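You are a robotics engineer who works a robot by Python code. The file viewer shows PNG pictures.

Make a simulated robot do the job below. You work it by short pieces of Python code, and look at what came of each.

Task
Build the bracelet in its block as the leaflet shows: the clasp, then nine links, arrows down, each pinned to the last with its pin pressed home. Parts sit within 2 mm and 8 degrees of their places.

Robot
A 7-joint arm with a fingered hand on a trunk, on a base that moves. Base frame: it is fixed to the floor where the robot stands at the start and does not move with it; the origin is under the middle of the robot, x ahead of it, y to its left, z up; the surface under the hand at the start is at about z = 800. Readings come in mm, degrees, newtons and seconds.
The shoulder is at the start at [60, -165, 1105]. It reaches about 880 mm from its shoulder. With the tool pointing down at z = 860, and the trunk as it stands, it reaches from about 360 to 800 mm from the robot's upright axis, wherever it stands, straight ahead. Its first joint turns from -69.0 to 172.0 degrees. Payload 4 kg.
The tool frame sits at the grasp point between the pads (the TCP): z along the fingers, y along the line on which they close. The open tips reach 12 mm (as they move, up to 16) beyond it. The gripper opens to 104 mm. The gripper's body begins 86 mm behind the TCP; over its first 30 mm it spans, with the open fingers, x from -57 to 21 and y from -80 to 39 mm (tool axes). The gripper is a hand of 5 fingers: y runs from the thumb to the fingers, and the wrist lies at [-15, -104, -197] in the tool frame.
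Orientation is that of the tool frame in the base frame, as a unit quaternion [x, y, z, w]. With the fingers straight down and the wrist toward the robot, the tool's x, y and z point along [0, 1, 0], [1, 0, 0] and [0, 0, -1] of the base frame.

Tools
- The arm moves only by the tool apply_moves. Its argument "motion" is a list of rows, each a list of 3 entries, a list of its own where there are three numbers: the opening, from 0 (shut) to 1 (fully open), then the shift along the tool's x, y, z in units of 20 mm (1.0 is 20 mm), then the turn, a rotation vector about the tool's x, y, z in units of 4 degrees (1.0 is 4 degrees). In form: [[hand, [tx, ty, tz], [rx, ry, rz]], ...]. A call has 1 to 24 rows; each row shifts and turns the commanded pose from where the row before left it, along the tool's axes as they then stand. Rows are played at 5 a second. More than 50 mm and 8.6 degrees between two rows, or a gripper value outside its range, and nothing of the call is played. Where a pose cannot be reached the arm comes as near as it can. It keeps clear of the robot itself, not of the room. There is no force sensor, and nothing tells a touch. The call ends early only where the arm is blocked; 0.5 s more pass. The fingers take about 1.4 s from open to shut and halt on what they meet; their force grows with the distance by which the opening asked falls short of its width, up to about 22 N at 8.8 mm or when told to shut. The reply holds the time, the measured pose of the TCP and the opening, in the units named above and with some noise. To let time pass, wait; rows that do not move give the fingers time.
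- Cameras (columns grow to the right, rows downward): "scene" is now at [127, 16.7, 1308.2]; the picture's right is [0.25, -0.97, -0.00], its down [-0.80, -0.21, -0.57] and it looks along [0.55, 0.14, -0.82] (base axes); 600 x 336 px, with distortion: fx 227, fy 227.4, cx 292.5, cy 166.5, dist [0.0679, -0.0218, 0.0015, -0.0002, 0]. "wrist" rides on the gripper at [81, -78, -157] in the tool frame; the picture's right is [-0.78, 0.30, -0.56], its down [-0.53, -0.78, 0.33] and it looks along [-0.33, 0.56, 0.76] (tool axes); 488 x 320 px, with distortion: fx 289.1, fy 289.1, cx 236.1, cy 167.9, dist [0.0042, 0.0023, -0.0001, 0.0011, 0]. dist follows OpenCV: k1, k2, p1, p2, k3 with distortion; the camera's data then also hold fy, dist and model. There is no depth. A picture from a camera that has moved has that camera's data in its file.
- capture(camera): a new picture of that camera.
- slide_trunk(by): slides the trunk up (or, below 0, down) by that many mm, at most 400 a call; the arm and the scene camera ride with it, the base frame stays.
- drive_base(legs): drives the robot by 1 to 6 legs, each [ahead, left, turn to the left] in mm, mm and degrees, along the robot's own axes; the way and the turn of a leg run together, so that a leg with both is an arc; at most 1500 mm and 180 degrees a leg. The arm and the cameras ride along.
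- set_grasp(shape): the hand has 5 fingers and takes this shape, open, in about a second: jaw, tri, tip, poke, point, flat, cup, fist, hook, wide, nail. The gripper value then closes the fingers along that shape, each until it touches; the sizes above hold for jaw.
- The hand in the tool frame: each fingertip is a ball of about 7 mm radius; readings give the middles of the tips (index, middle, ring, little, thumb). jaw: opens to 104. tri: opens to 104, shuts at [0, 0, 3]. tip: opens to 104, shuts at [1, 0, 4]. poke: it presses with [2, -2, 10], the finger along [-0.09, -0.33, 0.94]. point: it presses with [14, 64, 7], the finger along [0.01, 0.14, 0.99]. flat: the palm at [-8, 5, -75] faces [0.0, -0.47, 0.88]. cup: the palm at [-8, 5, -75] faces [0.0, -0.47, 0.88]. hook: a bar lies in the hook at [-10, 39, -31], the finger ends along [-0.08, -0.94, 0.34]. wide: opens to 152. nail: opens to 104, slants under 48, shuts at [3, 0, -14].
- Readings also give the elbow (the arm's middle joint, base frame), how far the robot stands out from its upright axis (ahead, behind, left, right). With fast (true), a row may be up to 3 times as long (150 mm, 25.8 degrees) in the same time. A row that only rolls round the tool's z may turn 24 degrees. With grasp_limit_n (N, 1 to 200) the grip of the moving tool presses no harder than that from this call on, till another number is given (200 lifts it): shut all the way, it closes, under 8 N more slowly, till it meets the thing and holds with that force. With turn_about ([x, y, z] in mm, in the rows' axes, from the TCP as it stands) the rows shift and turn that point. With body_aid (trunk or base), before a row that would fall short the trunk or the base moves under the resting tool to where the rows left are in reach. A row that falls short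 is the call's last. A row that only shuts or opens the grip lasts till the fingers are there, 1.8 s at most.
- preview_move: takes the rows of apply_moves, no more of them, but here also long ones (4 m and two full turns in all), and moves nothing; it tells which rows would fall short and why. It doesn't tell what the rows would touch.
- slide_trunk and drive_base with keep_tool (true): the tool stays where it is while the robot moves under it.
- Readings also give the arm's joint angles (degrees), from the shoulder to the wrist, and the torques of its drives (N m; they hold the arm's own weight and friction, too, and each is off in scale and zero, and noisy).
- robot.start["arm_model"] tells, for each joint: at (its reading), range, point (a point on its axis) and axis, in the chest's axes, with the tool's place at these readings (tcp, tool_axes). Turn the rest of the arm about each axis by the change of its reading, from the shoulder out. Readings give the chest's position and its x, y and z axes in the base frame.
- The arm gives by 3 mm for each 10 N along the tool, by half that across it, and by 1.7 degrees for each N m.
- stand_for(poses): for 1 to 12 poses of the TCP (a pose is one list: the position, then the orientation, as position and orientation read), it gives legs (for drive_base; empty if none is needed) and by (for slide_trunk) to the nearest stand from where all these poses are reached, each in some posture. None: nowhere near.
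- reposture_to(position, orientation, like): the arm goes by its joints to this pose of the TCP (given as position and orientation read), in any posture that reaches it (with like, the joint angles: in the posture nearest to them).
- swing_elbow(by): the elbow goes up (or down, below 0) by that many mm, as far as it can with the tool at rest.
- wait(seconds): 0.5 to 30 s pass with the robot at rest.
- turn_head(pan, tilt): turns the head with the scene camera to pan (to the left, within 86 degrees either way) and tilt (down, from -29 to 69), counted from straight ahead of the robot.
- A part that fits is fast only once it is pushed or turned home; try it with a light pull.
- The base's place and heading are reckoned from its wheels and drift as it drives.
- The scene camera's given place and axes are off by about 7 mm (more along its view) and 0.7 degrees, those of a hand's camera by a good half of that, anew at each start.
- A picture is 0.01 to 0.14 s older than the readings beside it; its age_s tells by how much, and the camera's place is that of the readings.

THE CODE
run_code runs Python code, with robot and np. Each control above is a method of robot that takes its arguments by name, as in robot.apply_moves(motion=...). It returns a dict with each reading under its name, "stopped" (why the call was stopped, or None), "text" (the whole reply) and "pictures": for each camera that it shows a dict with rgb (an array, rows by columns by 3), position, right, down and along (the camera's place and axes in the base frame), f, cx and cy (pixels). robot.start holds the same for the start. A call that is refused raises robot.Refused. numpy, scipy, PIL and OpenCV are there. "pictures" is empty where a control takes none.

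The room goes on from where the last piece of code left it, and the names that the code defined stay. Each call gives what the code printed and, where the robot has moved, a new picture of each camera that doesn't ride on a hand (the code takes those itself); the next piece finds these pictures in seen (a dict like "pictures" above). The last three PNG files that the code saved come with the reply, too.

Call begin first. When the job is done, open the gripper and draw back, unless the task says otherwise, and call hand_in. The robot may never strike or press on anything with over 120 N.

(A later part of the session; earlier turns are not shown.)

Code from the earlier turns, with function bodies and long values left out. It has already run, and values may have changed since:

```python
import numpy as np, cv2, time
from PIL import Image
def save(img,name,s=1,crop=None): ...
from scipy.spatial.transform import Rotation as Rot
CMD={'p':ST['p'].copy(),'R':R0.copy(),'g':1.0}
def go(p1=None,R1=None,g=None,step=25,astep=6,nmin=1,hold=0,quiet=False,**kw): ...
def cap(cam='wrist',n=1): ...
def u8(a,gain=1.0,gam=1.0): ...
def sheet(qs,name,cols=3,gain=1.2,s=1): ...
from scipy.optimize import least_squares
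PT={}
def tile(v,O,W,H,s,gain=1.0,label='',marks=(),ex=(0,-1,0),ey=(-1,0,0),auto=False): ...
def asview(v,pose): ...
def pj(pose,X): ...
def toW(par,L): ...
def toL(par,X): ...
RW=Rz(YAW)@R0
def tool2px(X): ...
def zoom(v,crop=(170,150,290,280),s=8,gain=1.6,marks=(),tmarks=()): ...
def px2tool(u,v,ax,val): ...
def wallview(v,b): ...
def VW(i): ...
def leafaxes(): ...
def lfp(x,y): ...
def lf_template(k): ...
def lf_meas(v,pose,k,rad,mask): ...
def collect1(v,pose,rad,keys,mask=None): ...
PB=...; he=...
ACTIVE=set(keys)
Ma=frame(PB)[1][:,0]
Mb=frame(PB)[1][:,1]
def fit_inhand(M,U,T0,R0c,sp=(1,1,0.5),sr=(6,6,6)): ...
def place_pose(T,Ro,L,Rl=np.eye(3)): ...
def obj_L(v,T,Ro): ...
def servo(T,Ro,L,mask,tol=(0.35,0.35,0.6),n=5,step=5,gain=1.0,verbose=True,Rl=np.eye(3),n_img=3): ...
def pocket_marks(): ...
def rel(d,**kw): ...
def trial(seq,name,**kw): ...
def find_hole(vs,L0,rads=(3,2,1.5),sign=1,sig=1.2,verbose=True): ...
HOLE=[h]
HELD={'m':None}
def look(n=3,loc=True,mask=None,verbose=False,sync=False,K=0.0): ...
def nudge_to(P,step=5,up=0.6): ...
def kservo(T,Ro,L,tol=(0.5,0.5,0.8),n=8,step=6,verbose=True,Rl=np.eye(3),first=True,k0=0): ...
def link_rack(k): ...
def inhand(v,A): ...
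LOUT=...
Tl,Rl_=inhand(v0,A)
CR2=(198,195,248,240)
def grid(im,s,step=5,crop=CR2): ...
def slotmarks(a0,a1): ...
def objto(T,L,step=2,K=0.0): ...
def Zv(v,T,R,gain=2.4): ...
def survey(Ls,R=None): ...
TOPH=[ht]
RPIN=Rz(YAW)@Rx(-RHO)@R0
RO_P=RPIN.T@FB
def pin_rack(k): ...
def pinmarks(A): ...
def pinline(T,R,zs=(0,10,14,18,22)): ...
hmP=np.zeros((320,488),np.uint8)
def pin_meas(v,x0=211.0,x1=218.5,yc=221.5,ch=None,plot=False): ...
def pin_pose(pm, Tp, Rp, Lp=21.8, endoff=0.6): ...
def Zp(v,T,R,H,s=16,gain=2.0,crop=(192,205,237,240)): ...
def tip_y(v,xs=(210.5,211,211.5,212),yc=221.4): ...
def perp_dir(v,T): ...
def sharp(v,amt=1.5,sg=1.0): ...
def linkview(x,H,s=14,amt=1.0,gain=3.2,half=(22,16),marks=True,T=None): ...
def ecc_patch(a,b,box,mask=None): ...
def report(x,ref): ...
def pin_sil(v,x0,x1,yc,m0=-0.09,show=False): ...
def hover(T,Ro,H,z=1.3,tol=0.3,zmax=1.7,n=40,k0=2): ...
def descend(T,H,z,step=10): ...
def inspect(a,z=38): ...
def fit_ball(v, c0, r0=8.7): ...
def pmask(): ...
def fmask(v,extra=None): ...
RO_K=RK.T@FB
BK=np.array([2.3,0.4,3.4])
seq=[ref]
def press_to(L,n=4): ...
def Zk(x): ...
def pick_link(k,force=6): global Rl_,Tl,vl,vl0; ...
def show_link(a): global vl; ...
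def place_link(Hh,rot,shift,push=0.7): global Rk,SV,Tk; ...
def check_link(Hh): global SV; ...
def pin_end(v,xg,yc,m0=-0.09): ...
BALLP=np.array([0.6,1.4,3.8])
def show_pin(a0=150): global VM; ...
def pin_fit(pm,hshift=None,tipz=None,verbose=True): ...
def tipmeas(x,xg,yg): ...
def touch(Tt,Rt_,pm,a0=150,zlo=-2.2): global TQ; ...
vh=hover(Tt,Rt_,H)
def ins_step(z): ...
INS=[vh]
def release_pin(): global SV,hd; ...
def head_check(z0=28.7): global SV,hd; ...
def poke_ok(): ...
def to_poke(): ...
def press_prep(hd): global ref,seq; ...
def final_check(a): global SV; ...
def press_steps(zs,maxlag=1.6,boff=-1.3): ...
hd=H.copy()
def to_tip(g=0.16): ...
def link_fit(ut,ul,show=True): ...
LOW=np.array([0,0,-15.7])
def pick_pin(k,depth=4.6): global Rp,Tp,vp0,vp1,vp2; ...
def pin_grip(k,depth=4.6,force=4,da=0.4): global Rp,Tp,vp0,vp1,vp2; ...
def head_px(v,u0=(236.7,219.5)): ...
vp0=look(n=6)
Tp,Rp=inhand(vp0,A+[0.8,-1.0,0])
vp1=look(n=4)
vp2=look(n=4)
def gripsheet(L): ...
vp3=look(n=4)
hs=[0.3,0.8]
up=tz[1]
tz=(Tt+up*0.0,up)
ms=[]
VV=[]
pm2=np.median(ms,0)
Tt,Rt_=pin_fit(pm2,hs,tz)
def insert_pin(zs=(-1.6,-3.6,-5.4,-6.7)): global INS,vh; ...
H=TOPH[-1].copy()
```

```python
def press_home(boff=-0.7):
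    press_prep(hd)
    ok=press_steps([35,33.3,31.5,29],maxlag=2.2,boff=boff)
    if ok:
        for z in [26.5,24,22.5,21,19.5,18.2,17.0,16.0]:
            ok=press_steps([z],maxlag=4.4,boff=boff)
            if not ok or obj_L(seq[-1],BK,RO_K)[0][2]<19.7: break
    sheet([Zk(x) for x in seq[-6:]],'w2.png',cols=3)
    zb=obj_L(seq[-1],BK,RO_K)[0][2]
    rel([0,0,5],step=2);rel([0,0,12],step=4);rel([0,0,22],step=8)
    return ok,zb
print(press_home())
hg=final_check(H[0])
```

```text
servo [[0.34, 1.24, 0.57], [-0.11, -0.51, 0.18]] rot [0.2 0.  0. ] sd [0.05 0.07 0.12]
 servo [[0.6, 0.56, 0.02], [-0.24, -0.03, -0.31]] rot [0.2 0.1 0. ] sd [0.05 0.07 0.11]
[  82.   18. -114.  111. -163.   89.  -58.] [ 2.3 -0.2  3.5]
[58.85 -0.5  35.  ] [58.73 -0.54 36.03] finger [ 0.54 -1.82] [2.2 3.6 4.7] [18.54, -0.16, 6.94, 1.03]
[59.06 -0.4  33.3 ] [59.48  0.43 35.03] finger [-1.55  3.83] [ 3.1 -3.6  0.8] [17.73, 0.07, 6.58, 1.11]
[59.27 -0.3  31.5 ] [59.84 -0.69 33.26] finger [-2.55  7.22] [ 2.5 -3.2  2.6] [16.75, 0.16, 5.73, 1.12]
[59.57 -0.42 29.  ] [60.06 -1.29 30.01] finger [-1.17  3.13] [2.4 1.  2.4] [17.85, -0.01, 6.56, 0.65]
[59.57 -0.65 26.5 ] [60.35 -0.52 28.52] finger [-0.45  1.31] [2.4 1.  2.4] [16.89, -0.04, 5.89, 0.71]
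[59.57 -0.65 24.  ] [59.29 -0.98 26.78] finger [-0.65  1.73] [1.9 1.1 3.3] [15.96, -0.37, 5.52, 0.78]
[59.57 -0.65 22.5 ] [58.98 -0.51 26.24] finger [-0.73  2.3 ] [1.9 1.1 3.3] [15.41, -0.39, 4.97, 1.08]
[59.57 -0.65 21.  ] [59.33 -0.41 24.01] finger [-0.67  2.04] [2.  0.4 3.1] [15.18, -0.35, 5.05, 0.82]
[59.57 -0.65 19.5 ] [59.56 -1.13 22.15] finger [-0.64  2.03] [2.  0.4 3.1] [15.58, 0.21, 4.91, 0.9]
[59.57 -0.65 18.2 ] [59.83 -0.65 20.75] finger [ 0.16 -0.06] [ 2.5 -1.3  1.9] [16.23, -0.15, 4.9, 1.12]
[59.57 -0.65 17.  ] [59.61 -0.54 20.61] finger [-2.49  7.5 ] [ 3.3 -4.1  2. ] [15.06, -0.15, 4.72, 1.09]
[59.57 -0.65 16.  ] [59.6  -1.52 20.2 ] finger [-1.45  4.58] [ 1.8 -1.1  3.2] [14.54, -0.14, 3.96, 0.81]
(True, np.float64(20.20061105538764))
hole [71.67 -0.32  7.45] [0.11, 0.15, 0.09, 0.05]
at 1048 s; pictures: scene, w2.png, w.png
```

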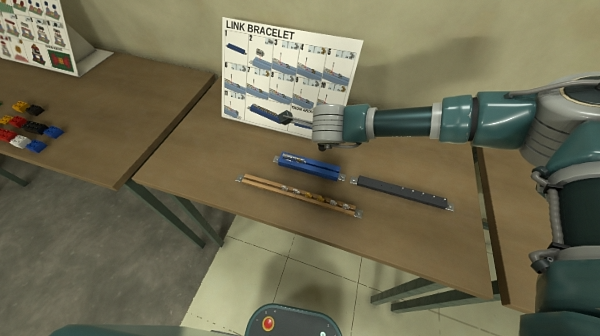

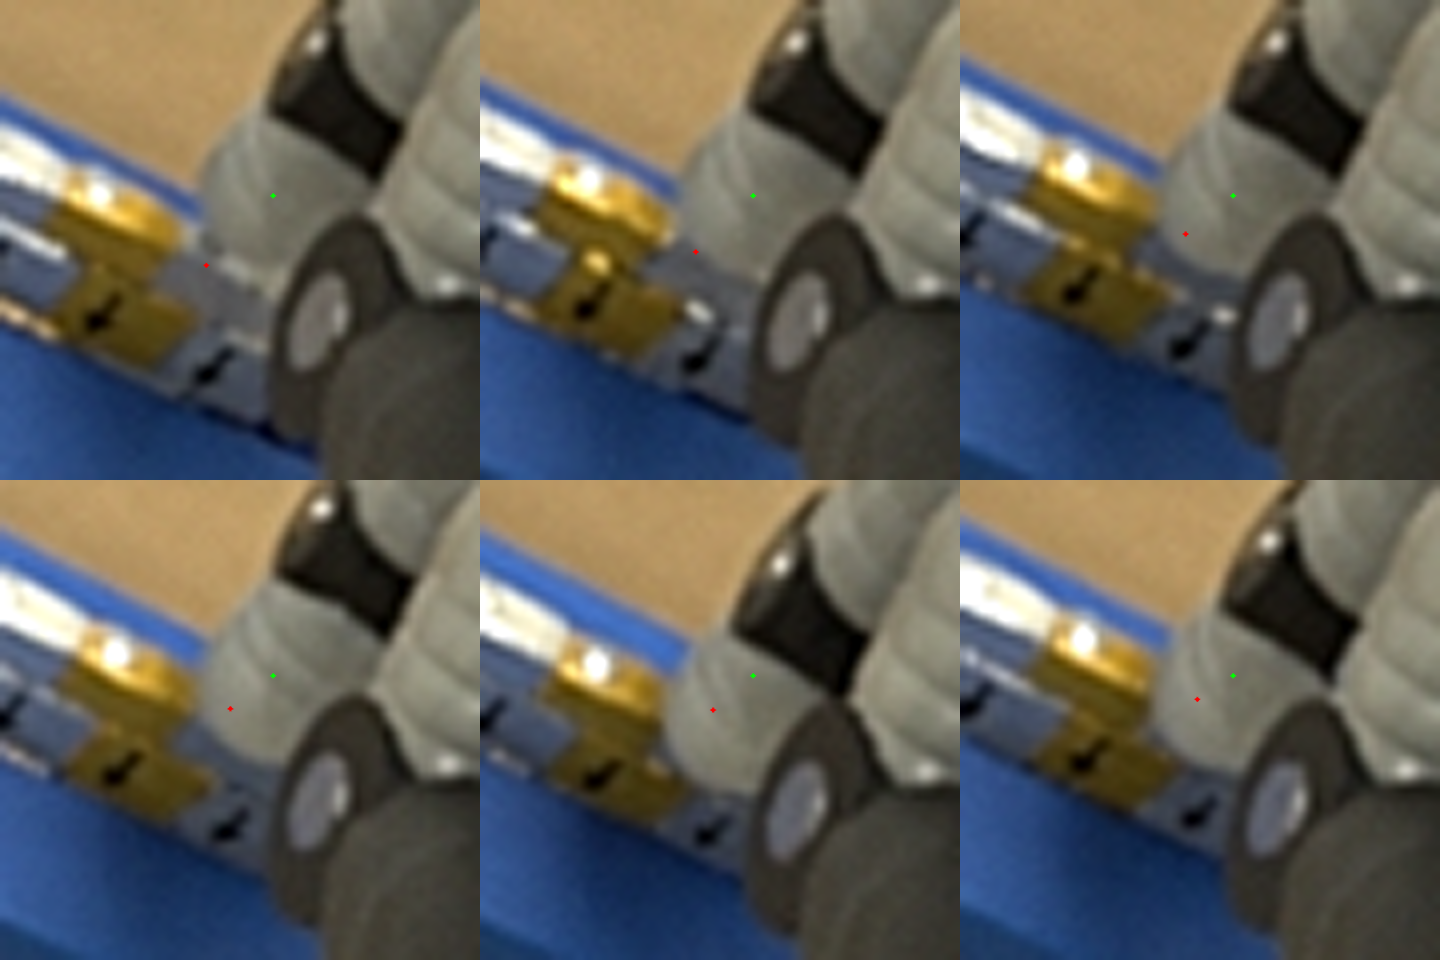

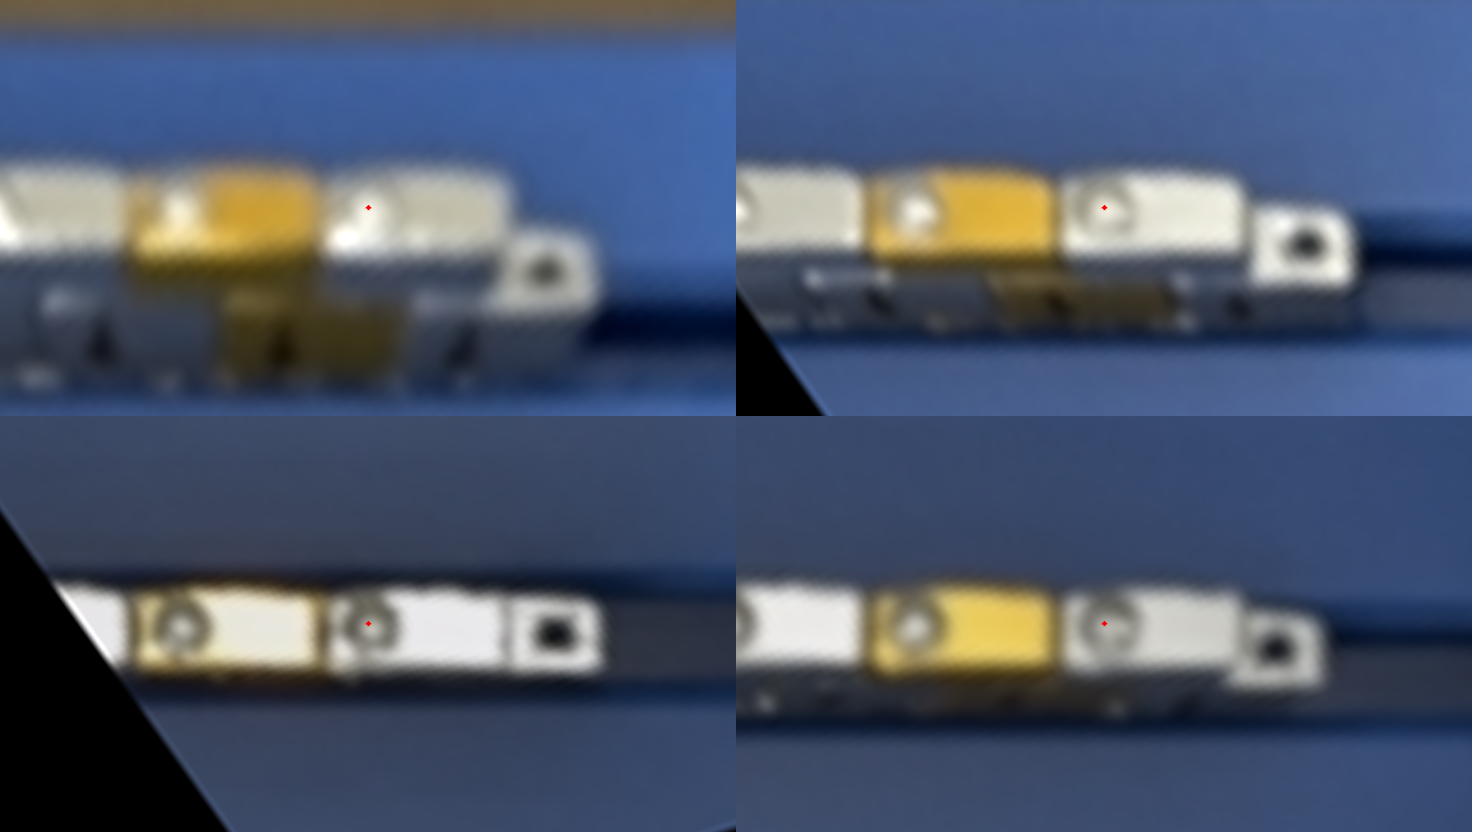

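```python
HOLE[-1]=hg
to_tip()
pick_link(3)
show_link(HOLE[-1][0]+20)
```

```text
[[0.7, 15.3, 4.0], [-9.2, -2.8, -47.4], [-24.7, -7.7, -56.0], [-36.9, -10.1, -62.1], [0.2, -15.5, 3.5]]
 servo [[-0.58, 2.85, 1.28], [0.31, 0.36, 0.22]] rot [ 0.2 -0.2  0. ] sd [0.06 0.06 0.15]
 servo [[0.88, -1.72, -0.13], [0.18, 0.07, -0.7], [0.19, 0.07, -0.74], [0.35, -0.54, -0.37], [-0.86, -0.25, 0.08], [-0.85, -0.34, 0.13], [-1.13, 0.33, -0.02], [-0.18, 0.39, -0.38]] rot [ 0.3 -0.2  0. ] sd [0.05 0.06 0.14]
[  2.    4.2   4.6   0.  -11.6   2.5] 0.2
at 1074 s; pictures: scene, w.png
```

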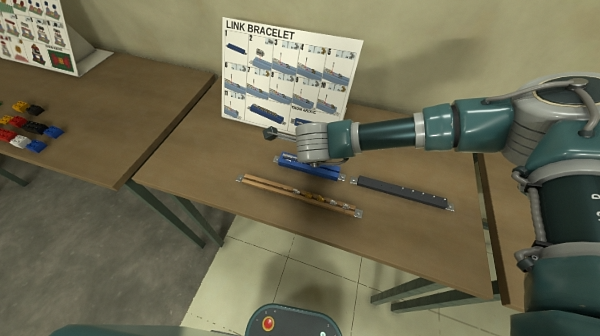

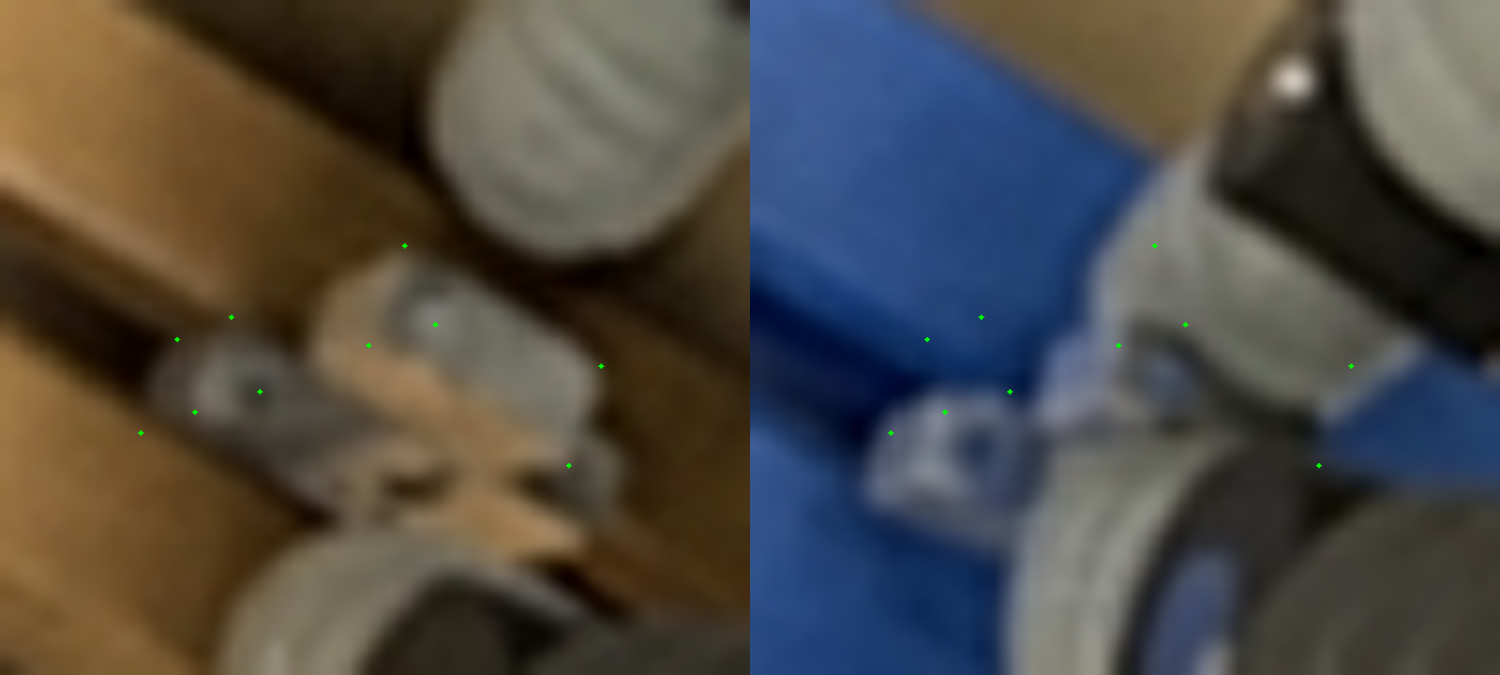

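```python
def link_fit(ut,ul,show=True):
    U=np.array([[ (u[0]-750)/15-0.5+CR2[0],u[1]/15-0.5+CR2[1]] for u in (ut,ul)])
    M=np.array([[0,0,0],LOW]);c=np.array([6,0,-3.3]);b0=(vl['tips'][0,1]+vl['tips'][4,1])/2+1.2
    def geo(x):
        R=Rot.from_rotvec(np.radians(x[3:])).as_matrix();return c+x[:3]-R@c,R
    def res(x):
        sh,R=geo(x);u=tool2px(Tl+(sh+M@R.T)@Rl_.T)
        return np.r_[(u-U).ravel()/[0.4,0.4,0.3,0.3],(x[:3]-[0,b0,0])/[0.5,1.0,0.4],(x[3:]-[-4,0,4.5])/[3,1.2,1.5]]
    s=least_squares(res,np.zeros(6));sh,R=geo(s.x);print('shift',sh.round(2),'rot',s.x[3:].round(1),'chi',s.fun.round(1))
    if show: Image.fromarray(zoom(sharp(vl,1),crop=CR2,s=15,gain=2.2,tmarks=Tl+(sh+LOUT@R.T)@Rl_.T)).save('w.png')
    return s.x[3:],sh
rot,shift=link_fit((1165,375),(980,447))
x=look(n=8);print(x['tips'][[0,4]].ravel(),ecc_patch(vl,x,(204,218,222,232)))
```

```text
shift [-0.19 -2.66  0.02] rot [-2.2  0.6  4.4] chi [-0.2 -0.2  0.4  0.3 -0.5  0.2 -0.1  0.6  0.5 -0.1]
[  2.    4.2   4.6   0.  -11.6   2.5] [ 0.01804924 -0.01625299]
at 1075 s; pictures: scene, w.png
```

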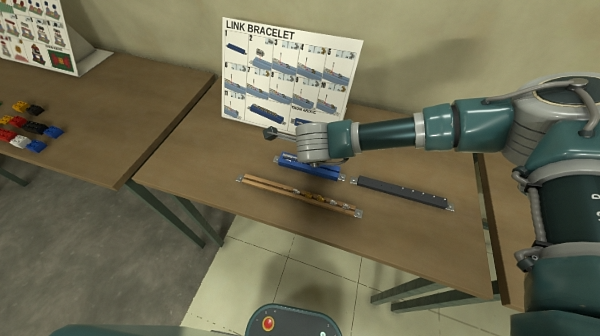

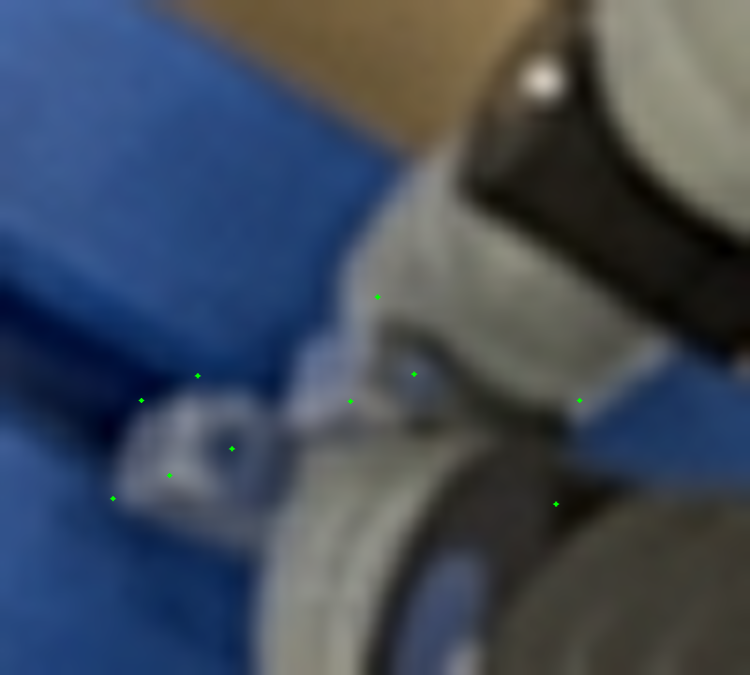

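```python
ok=place_link(HOLE[-1],rot,shift)
if ok: ht,hg=check_link(HOLE[-1])
```

```text
servo [[1.38, 0.07, -0.44], [0.42, -0.54, -0.82], [0.16, 0.26, -0.1]] rot [0.2 0.1 0.2] sd [0.04 0.05 0.13]
[82.   -0.18 17.58] [80.7  -0.23 13.79] [76.06 -0.54 13.7 ] [72.87 -0.26 14.28] [70.75 -0.89 14.15] hole [71.44 -0.32 14.11] [0.07, 0.17, 0.19, 0.09]
hole [83.41 -0.27  7.66] [0.1, 0.01, 0.14, 0.02]
offset to previous tongue [-0.23 -0.    6.66]
at 1096 s; pictures: scene, w2.png, w.png
```

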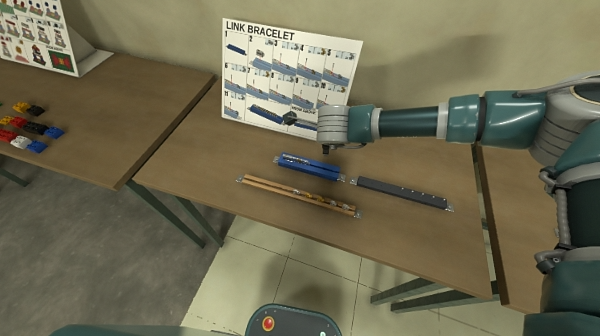

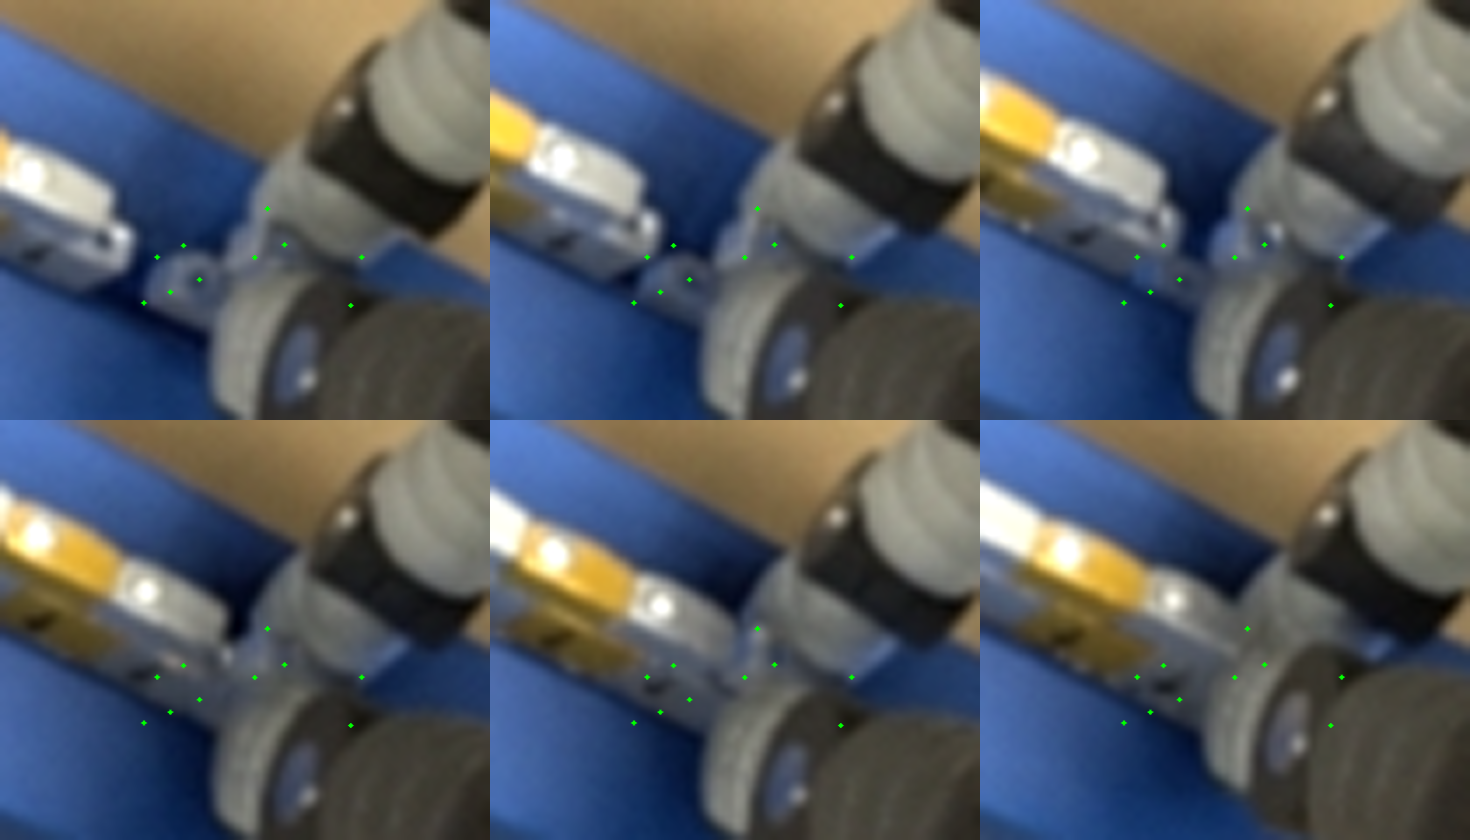

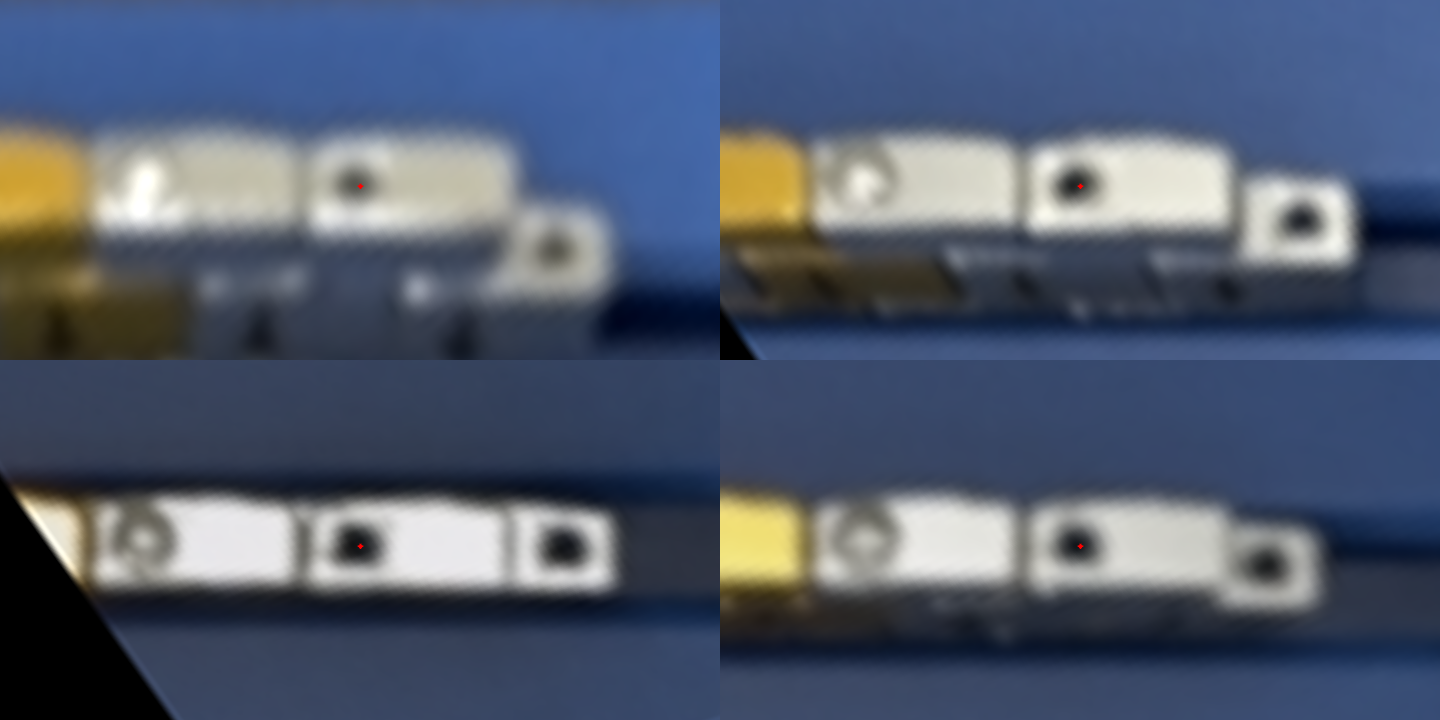

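```python
TOPH.append(ht);HOLE.append(hg)
def headbright(v,u=(236.2,219.3)):
    a=cv2.GaussianBlur(v['rgb'].astype(np.float32).mean(2),(0,0),0.7);x,y=int(u[0]),int(u[1])
    w=a[y-3:y+4,x-3:x+3];i=np.unravel_index(w.argmax(),w.shape);return round(float(w.max()),1),(x-3+int(i[1]),y-3+int(i[0]))
def pin_grip(k,off=(0.6,-0.35),depth=4.6,force=3,approach=True):
    global Tp,Rp,vp0,vp1,vp2
    A=pin_rack(k)-[0,0.15,0.15];ACTIVE.discard(('pin',k));HELD['m']=None
    if approach:
        if toL(PB,CMD['p'])[2]<45: rel([0,0,45-toL(PB,CMD['p'])[2]],step=10)
        go(toW(PB,A+[0,0,42]),RPIN,g=0.10,quiet=True)
        v=kservo(BALLP,RO_P,A+[0,0,12],tol=(0.8,0.8,1.5),n=3,step=10)
    v=kservo(BALLP,RO_P,A+[off[0],off[1],-depth],tol=(0.45,0.45,0.6),k0=1,n=25,first=False)
    vp0=look(n=6);Tp,Rp=inhand(vp0,A);print(' head px',head_px(vp0),'nominal',tool2px(Tp).round(2),(obj_L(vp0,BALLP,RO_P)[0]-A).round(2))
    go(g=0.0,hold=2,grasp_limit_n=force,quiet=True);HELD['m']=hmP;vp1=look(n=4)
    d=vp1['L']-vp0['L'];print(' closed: hand moved',d.round(2),vp1['tips'][[0,4]].ravel(),vp1['w'],headbright(vp1))
    if abs(d[1])>1.0 or abs(d[0])>1.0: gripsheet([vp0,vp1]);return False
    rel([0,0,3],step=1.5)
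    vp2=look(n=4);t=vp2['tips'];print(' lifted',(vp2['L']-vp0['L']).round(2),t[[0,4]].ravel(),vp2['w'],headbright(vp2))
    gripsheet([vp0,vp1,vp2]);return True
pin_grip(4)
```

```text
servo [[2.31, -1.75, -0.16], [-0.49, 0.64, 0.52]] rot [-0.1  0.   0.2] sd [0.61 0.13 0.24]
 servo [[-0.81, 1.35, -0.44], [0.31, 0.25, -0.14]] rot [-0.   0.   0.2] sd [0.61 0.14 0.22]
 head px [235.65 218.65] nominal [235.6  218.18] [ 0.91 -0.16 -4.66]
 closed: hand moved [-0.06  0.46  0.1 ] [ 0.5  6.8  5.2  1.2 -6.8  3.4] 0.0 (46.6, (238, 217))
 lifted [0.07 0.57 2.99] [ 0.5  6.8  5.2  0.6 -7.   3.4] 0.0 (51.2, (238, 218))
at 1108 s; pictures: scene, w2.png
```

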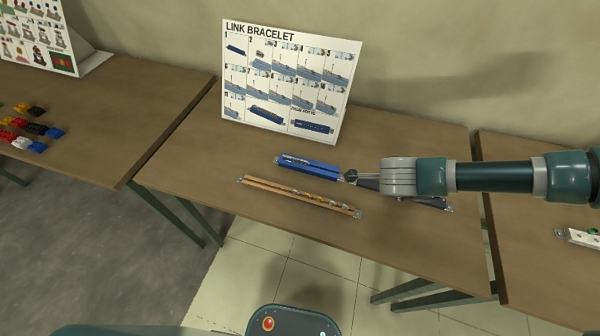

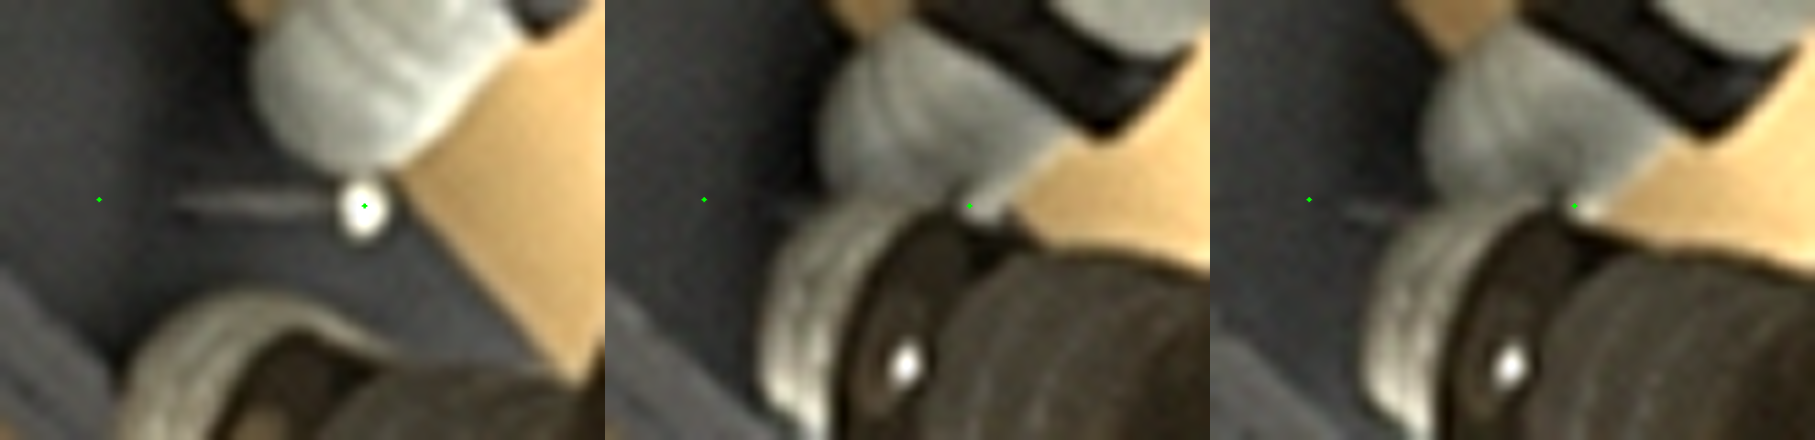

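```python
def pin_back():
    rel([0,0,-2.7],step=1.5);go(g=0.10,hold=2,quiet=True);HELD['m']=None
pin_back()
pin_grip(4,off=(1.5,-0.8),approach=False)
```

```text
servo [[0.51, -0.21, 0.1], [1.69, 0.05, 0.34], [1.35, 0.32, 0.94], [0.38, -0.43, 0.23]] rot [-0.  -0.   0.1] sd [0.61 0.15 0.23]
 head px [235.95 219.15] nominal [235.05 216.15] [ 1.87 -1.2  -4.37]
 closed: hand moved [-0.16  0.52  0.16] [ 0.5  8.   5.8  0.8 -6.6  2.5] 0.4 (42.7, (238, 216))
 lifted [-0.76  0.55  2.3 ] [ 2.3  8.1  3.8  0.8 -6.6  2.5] 0.4 (45.9, (238, 216))
at 1118 s; pictures: scene, w2.png
```

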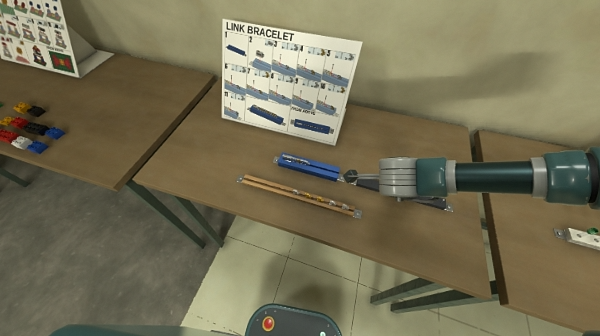

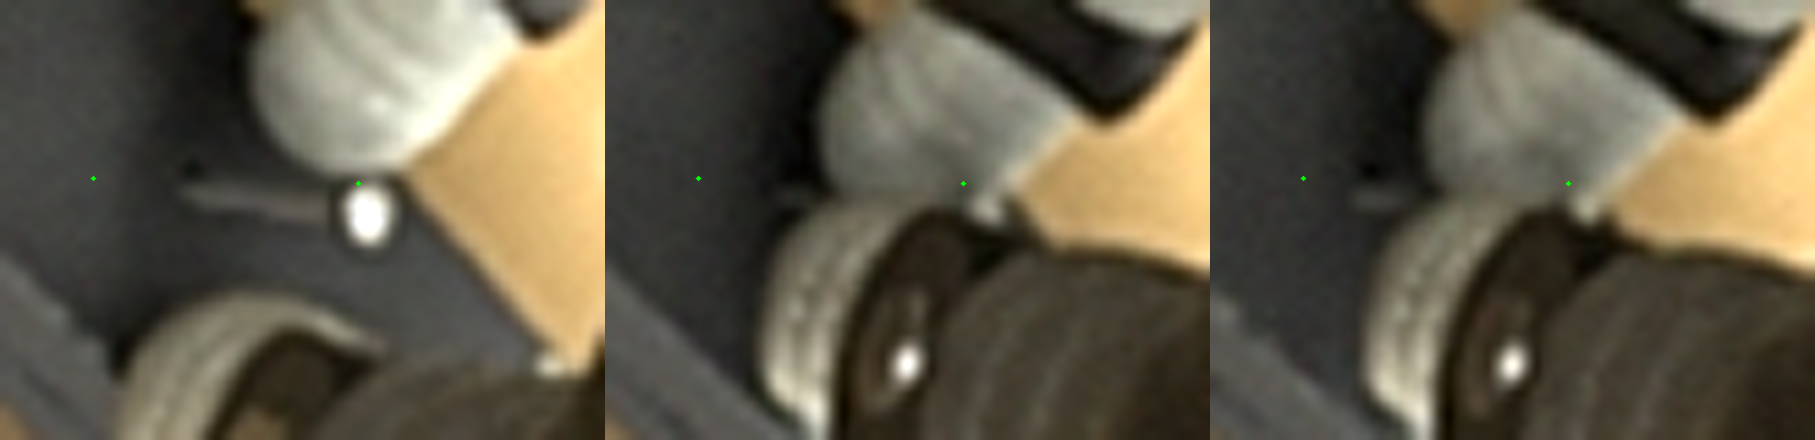

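```python
def pin_out(d=(0,0)):
    global vp3
    rel([d[0],d[1],2],step=1);rel([0,0,6],step=1.5)
    vp3=look(n=4);print(vp3['tips'][[0,4]].ravel(),headbright(vp3));gripsheet([vp1,vp2,vp3])
    go(g=0.0,grasp_limit_n=2,quiet=True)
    rel([0,0,22],step=8)
Tp,Rp=inhand(vp0,pin_rack(4)+[1.6,-1.5,-0.2]);print(tool2px(Tp))
pin_out((-0.3,0.5))
pm=show_pin(a0=150)
pm=np.mean([tipmeas(x,*pm) for x in VM],0);print(pm)
```

```text
[235.49829314 219.0441214 ]
[ 1.8  4.4  3.9  0.3 -5.4  2.6] (33.3, (238, 216))
nominal tip [211.41 218.41] head [235.5  219.04] [ 2.3  3.8  4.  -0.2 -5.1  2.9]
tip x, y 3px in [[211.01 219.67]
 [214.41 219.29]]
[214.81113059 218.85347158]
at 1127 s; pictures: scene, w2.png, w.png
```

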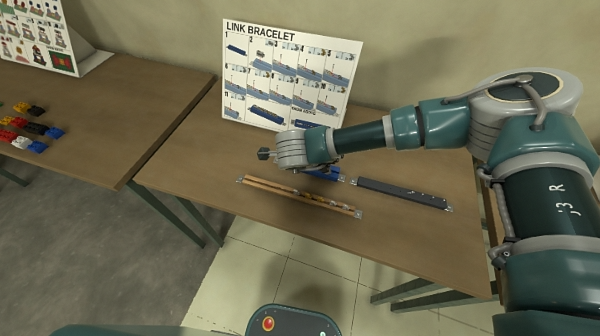

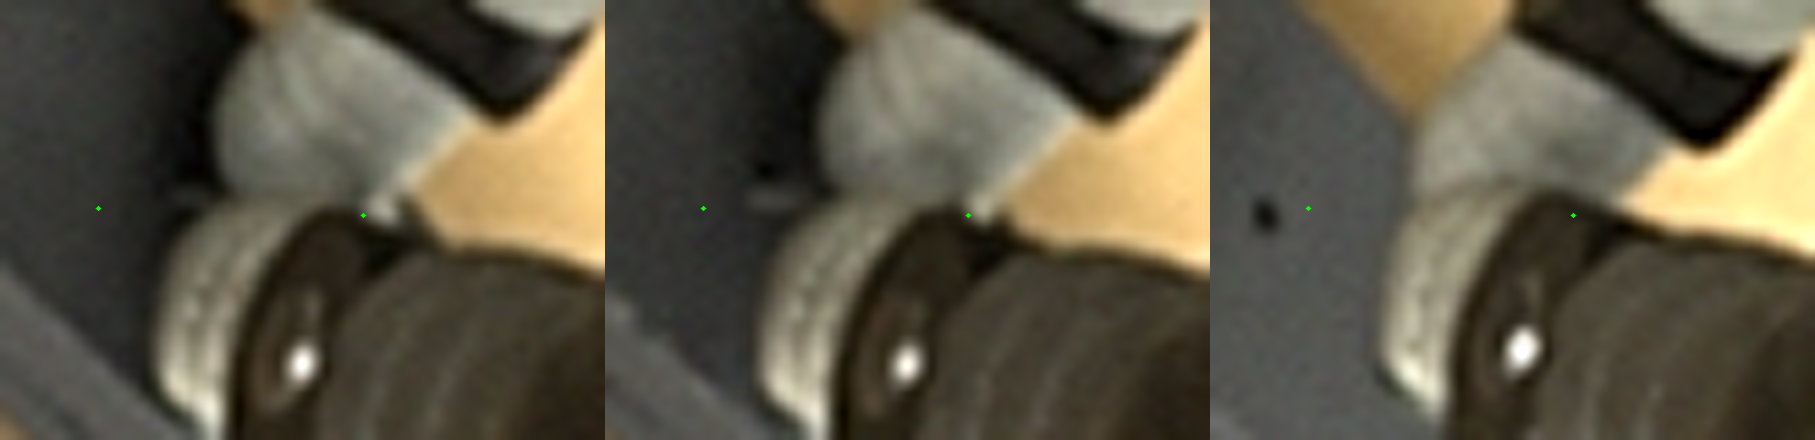

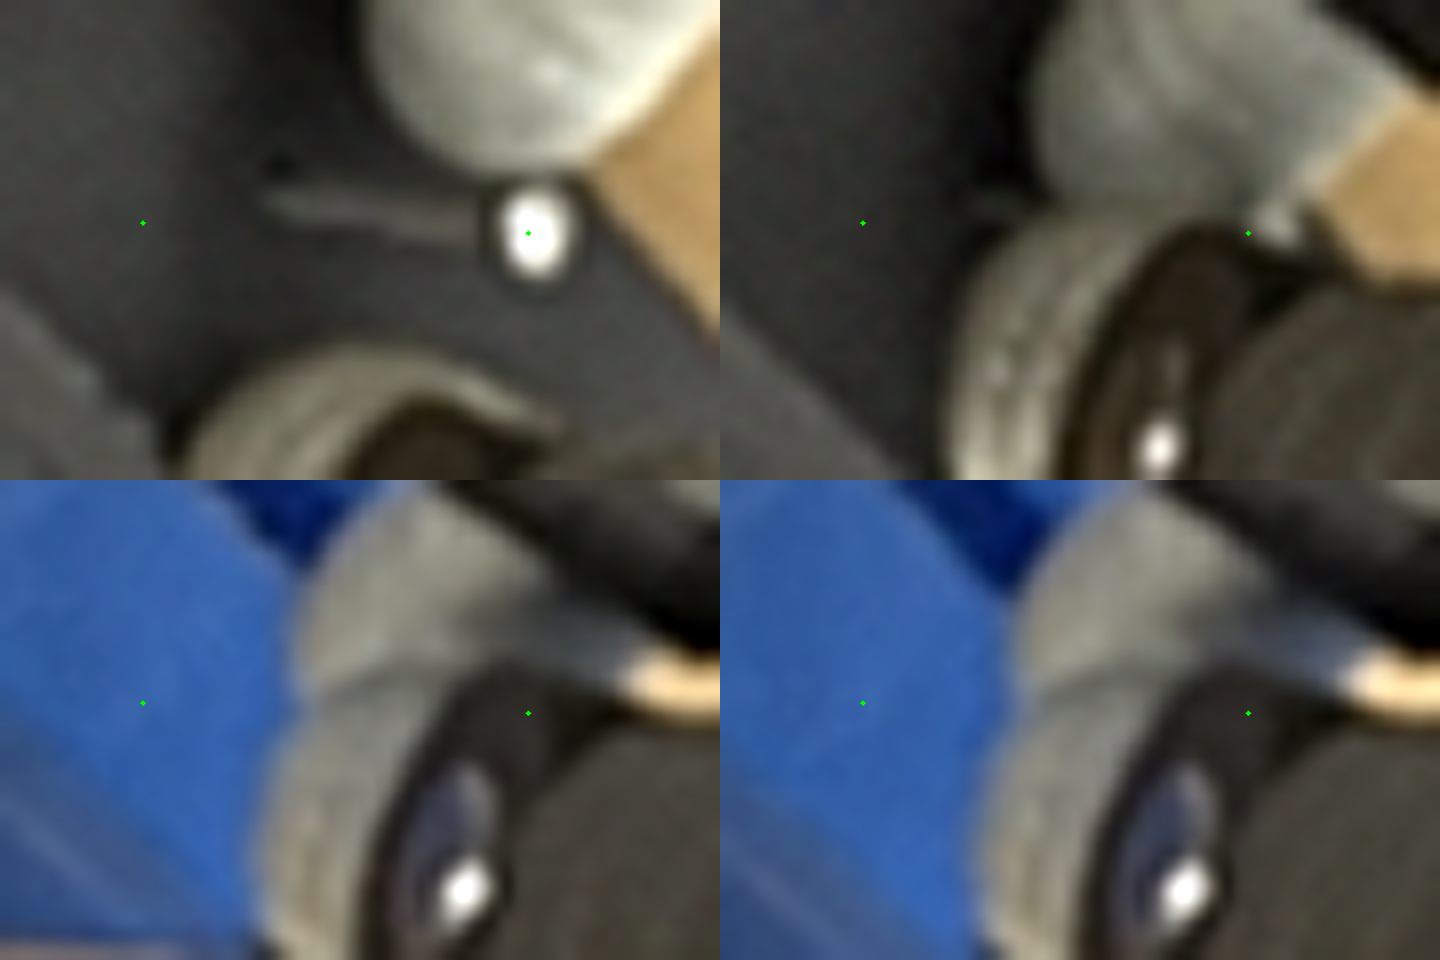

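```python
HELD['m']=None
rel([0,0,45],step=10)
go(toW(PB,[470,10,70]),RW,g=0.16,quiet=True);x=look(n=8)
save(u8(x['rgb'],1.8),'w.png',s=3)
q=cap('scene',n=6);save(u8(q['rgb'],1.3),'w2.png',s=5,crop=(220,130,500,270))
```

```text
at 1133 s; pictures: scene, w.png, w2.png
```

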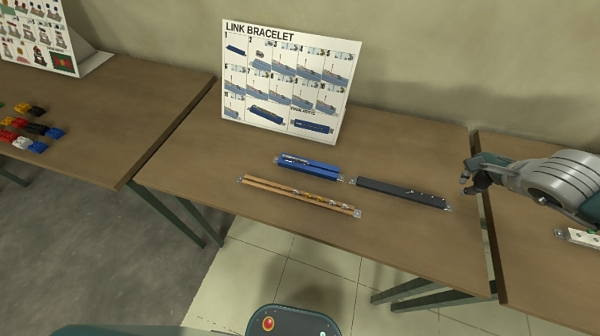

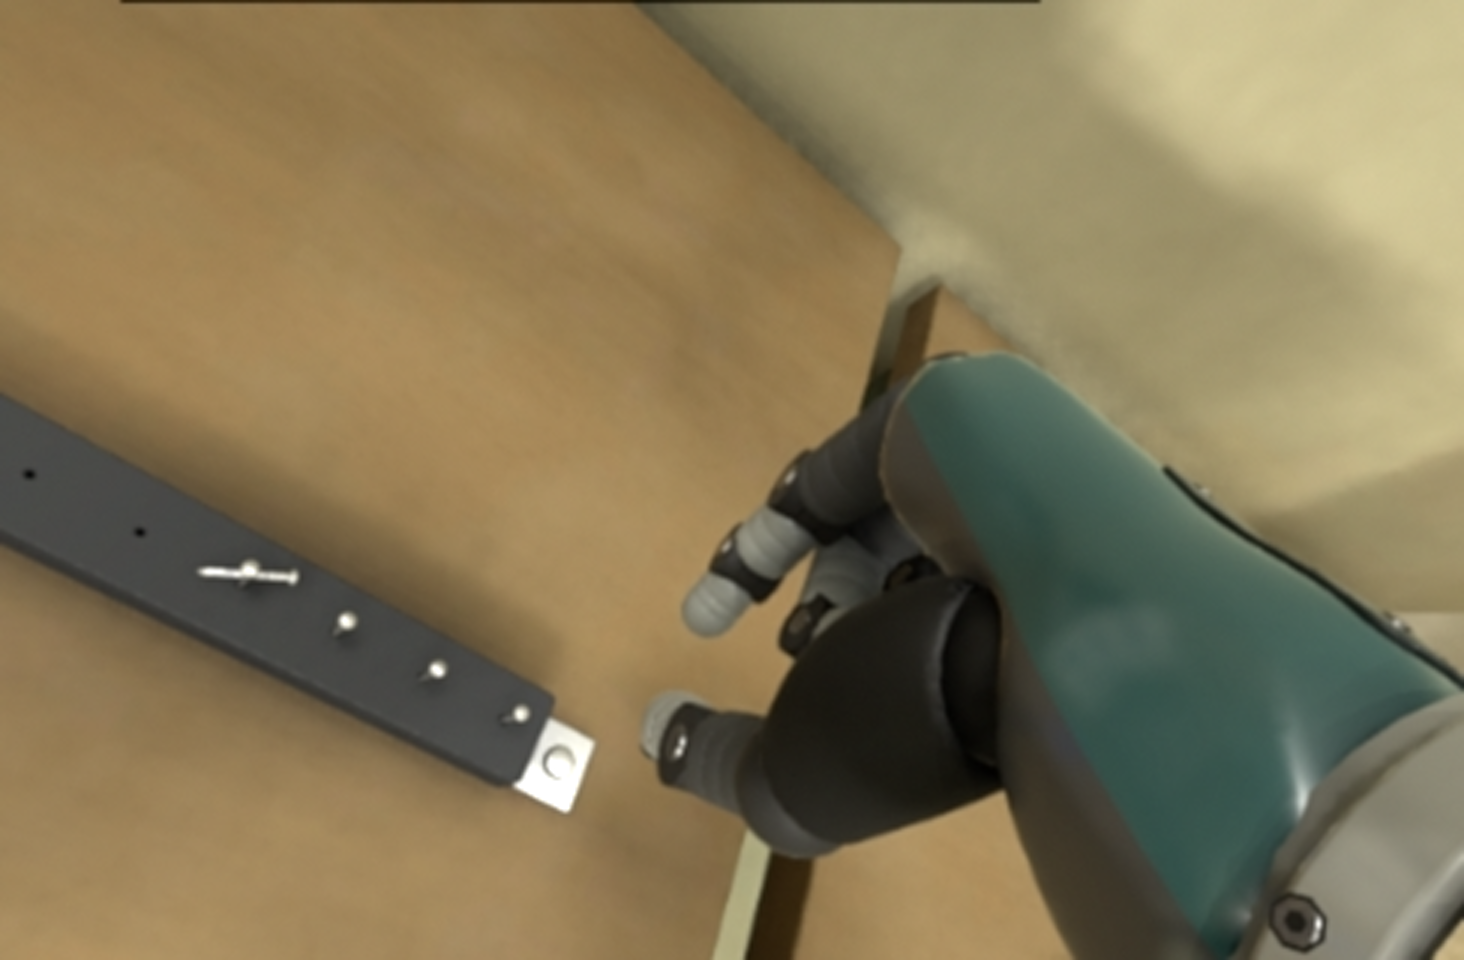

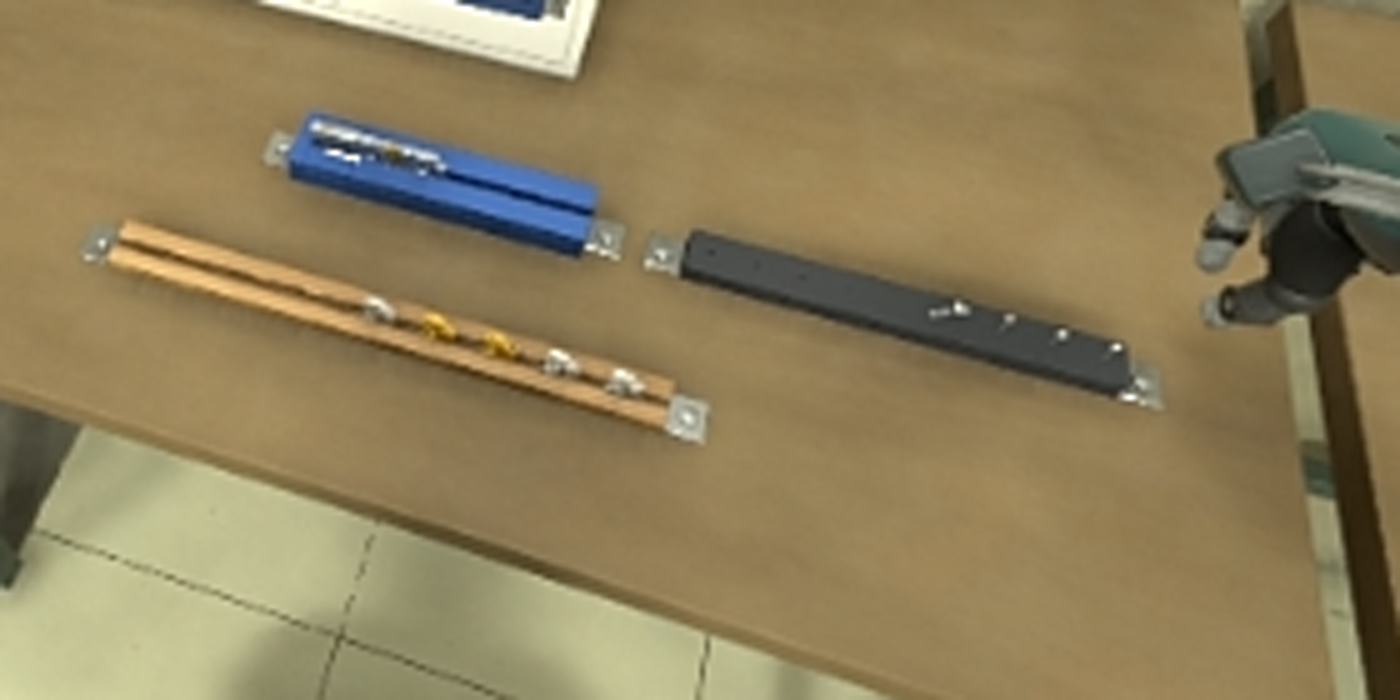

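```python
print(he,{k:toL(PB,PT[k]).round(2) for k in PT if k[0] not in('lf',)})
```

```text
[-0.22750007  0.21814525  0.14115778 -0.77831554 -1.3482453  -9.43984236] {('top', 0): array([-69.39, -99.82,   4.65]), ('tng', 0): array([ -57.32, -100.19,   -1.27]), ('top', 1): array([ -34.31, -100.21,    5.04]), ('tng', 1): array([ -22.33, -100.26,   -1.15]), ('top', 2): array([   0.66, -100.34,    5.16]), ('tng', 2): array([  12.58, -100.34,   -1.11]), ('top', 3): array([  35.71, -100.22,    5.12]), ('tng', 3): array([  47.56, -100.28,   -1.04]), ('top', 4): array([  70.67, -100.15,    5.01]), ('tng', 4): array([  82.52, -100.26,   -1.13]), ('top', 5): array([ 105.7 , -100.22,    5.19]), ('tng', 5): array([ 117.54, -100.31,   -0.99]), ('top', 6): array([ 140.61, -100.35,    5.4 ]), ('tng', 6): array([ 152.55, -100.35,   -0.95]), ('top', 7): array([ 175.67, -100.29,    5.48]), ('tng', 7): array([ 187.64, -100.39,   -1.11]), ('top', 8): array([ 210.88, -100.45,    4.69]), ('tng', 8): array([ 222.67, -100.56,   -1.24]), ('pin', 0): array([247.69,  -0.42,   5.88]), ('pin', 1): array([273.67,  -0.64,   6.07]), ('pin', 2): array([299.63,  -0.62,   6.11]), ('pin', 3): array([325.58,  -0.63,   6.34]), ('pin', 4): array([351.5 ,  -0.69,   6.12]), ('pin', 5): array([377.45,  -0.64,   6.27]), ('pin', 6): array([403.36,  -0.57,   6.24]), ('pin', 7): array([429.34,  -0.71,   6.52]), ('pin', 8): array([455.32,  -0.63,   6.  ])}
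at 1133 s; pictures: none, as the robot has not moved
```

```python
print(PB.round(2))
ACTIVE.discard(('pin',5))
SVR=survey([(430,-40,40),(400,60,35),(360,-50,35),(380,10,30),(340,70,35),(300,0,35),(440,70,30),(470,20,30)])
print([v['sd'].round(2) for v in SVR])
RH={}
for k in range(5):
    L=pin_rack(k)*[1,1,0]+[0,0,-8.1];vs=[v for v in SVR if (lambda u:8<u[0]<480 and 8<u[1]<312 and not fmask(v)[int(u[1]),int(u[0])])(pj(v['pose'],toW(PB,L)))]
    print(k,len(vs),end=' ');RH[k]=find_hole(vs,L,rads=(3,2,1.5))
sheet([tile(asview(v,v['pose']),toW(PB,[378,0,-7.2]),50,36,9,ex=Ma,ey=-Mb,gain=2.2) for v in SVR],'w.png',cols=4)
```

```text
[ 449.67  229.5   821.29   -9.     20.11   -9.43  176.76   20.67   30.85   -0.33   14.06  234.93  468.37   -8.11 -100.41   13.99  -88.29  241.47  -10.44]
[array([0.18, 0.17, 0.31]), array([0.28, 0.11, 0.53]), array([0.11, 0.16, 0.28]), array([0.11, 0.08, 0.22]), array([0.14, 0.09, 0.6 ]), array([0.37, 0.11, 0.26]), array([0.17, 0.09, 0.55]), array([0.1 , 0.09, 0.25])]
0 4 hole [247.62  -0.19  -8.36] [0.28, 0.11, 0.28, 0.31]
1 5 hole [273.57  -0.38  -7.9 ] [0.21, 0.28, 0.18, 0.07, 0.22]
2 6 hole [299.51  -0.44  -7.64] [0.17, 0.34, 0.2, 0.26, 0.16, 0.13]
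3 4 hole [325.51  -0.53  -7.52] [0.1, 0.42, 0.29, 0.09]
4 6 hole [351.54  -0.46  -7.67] [0.08, 0.28, 0.14, 0.17, 0.37, 0.14]
at 1147 s; pictures: scene, w.png
```

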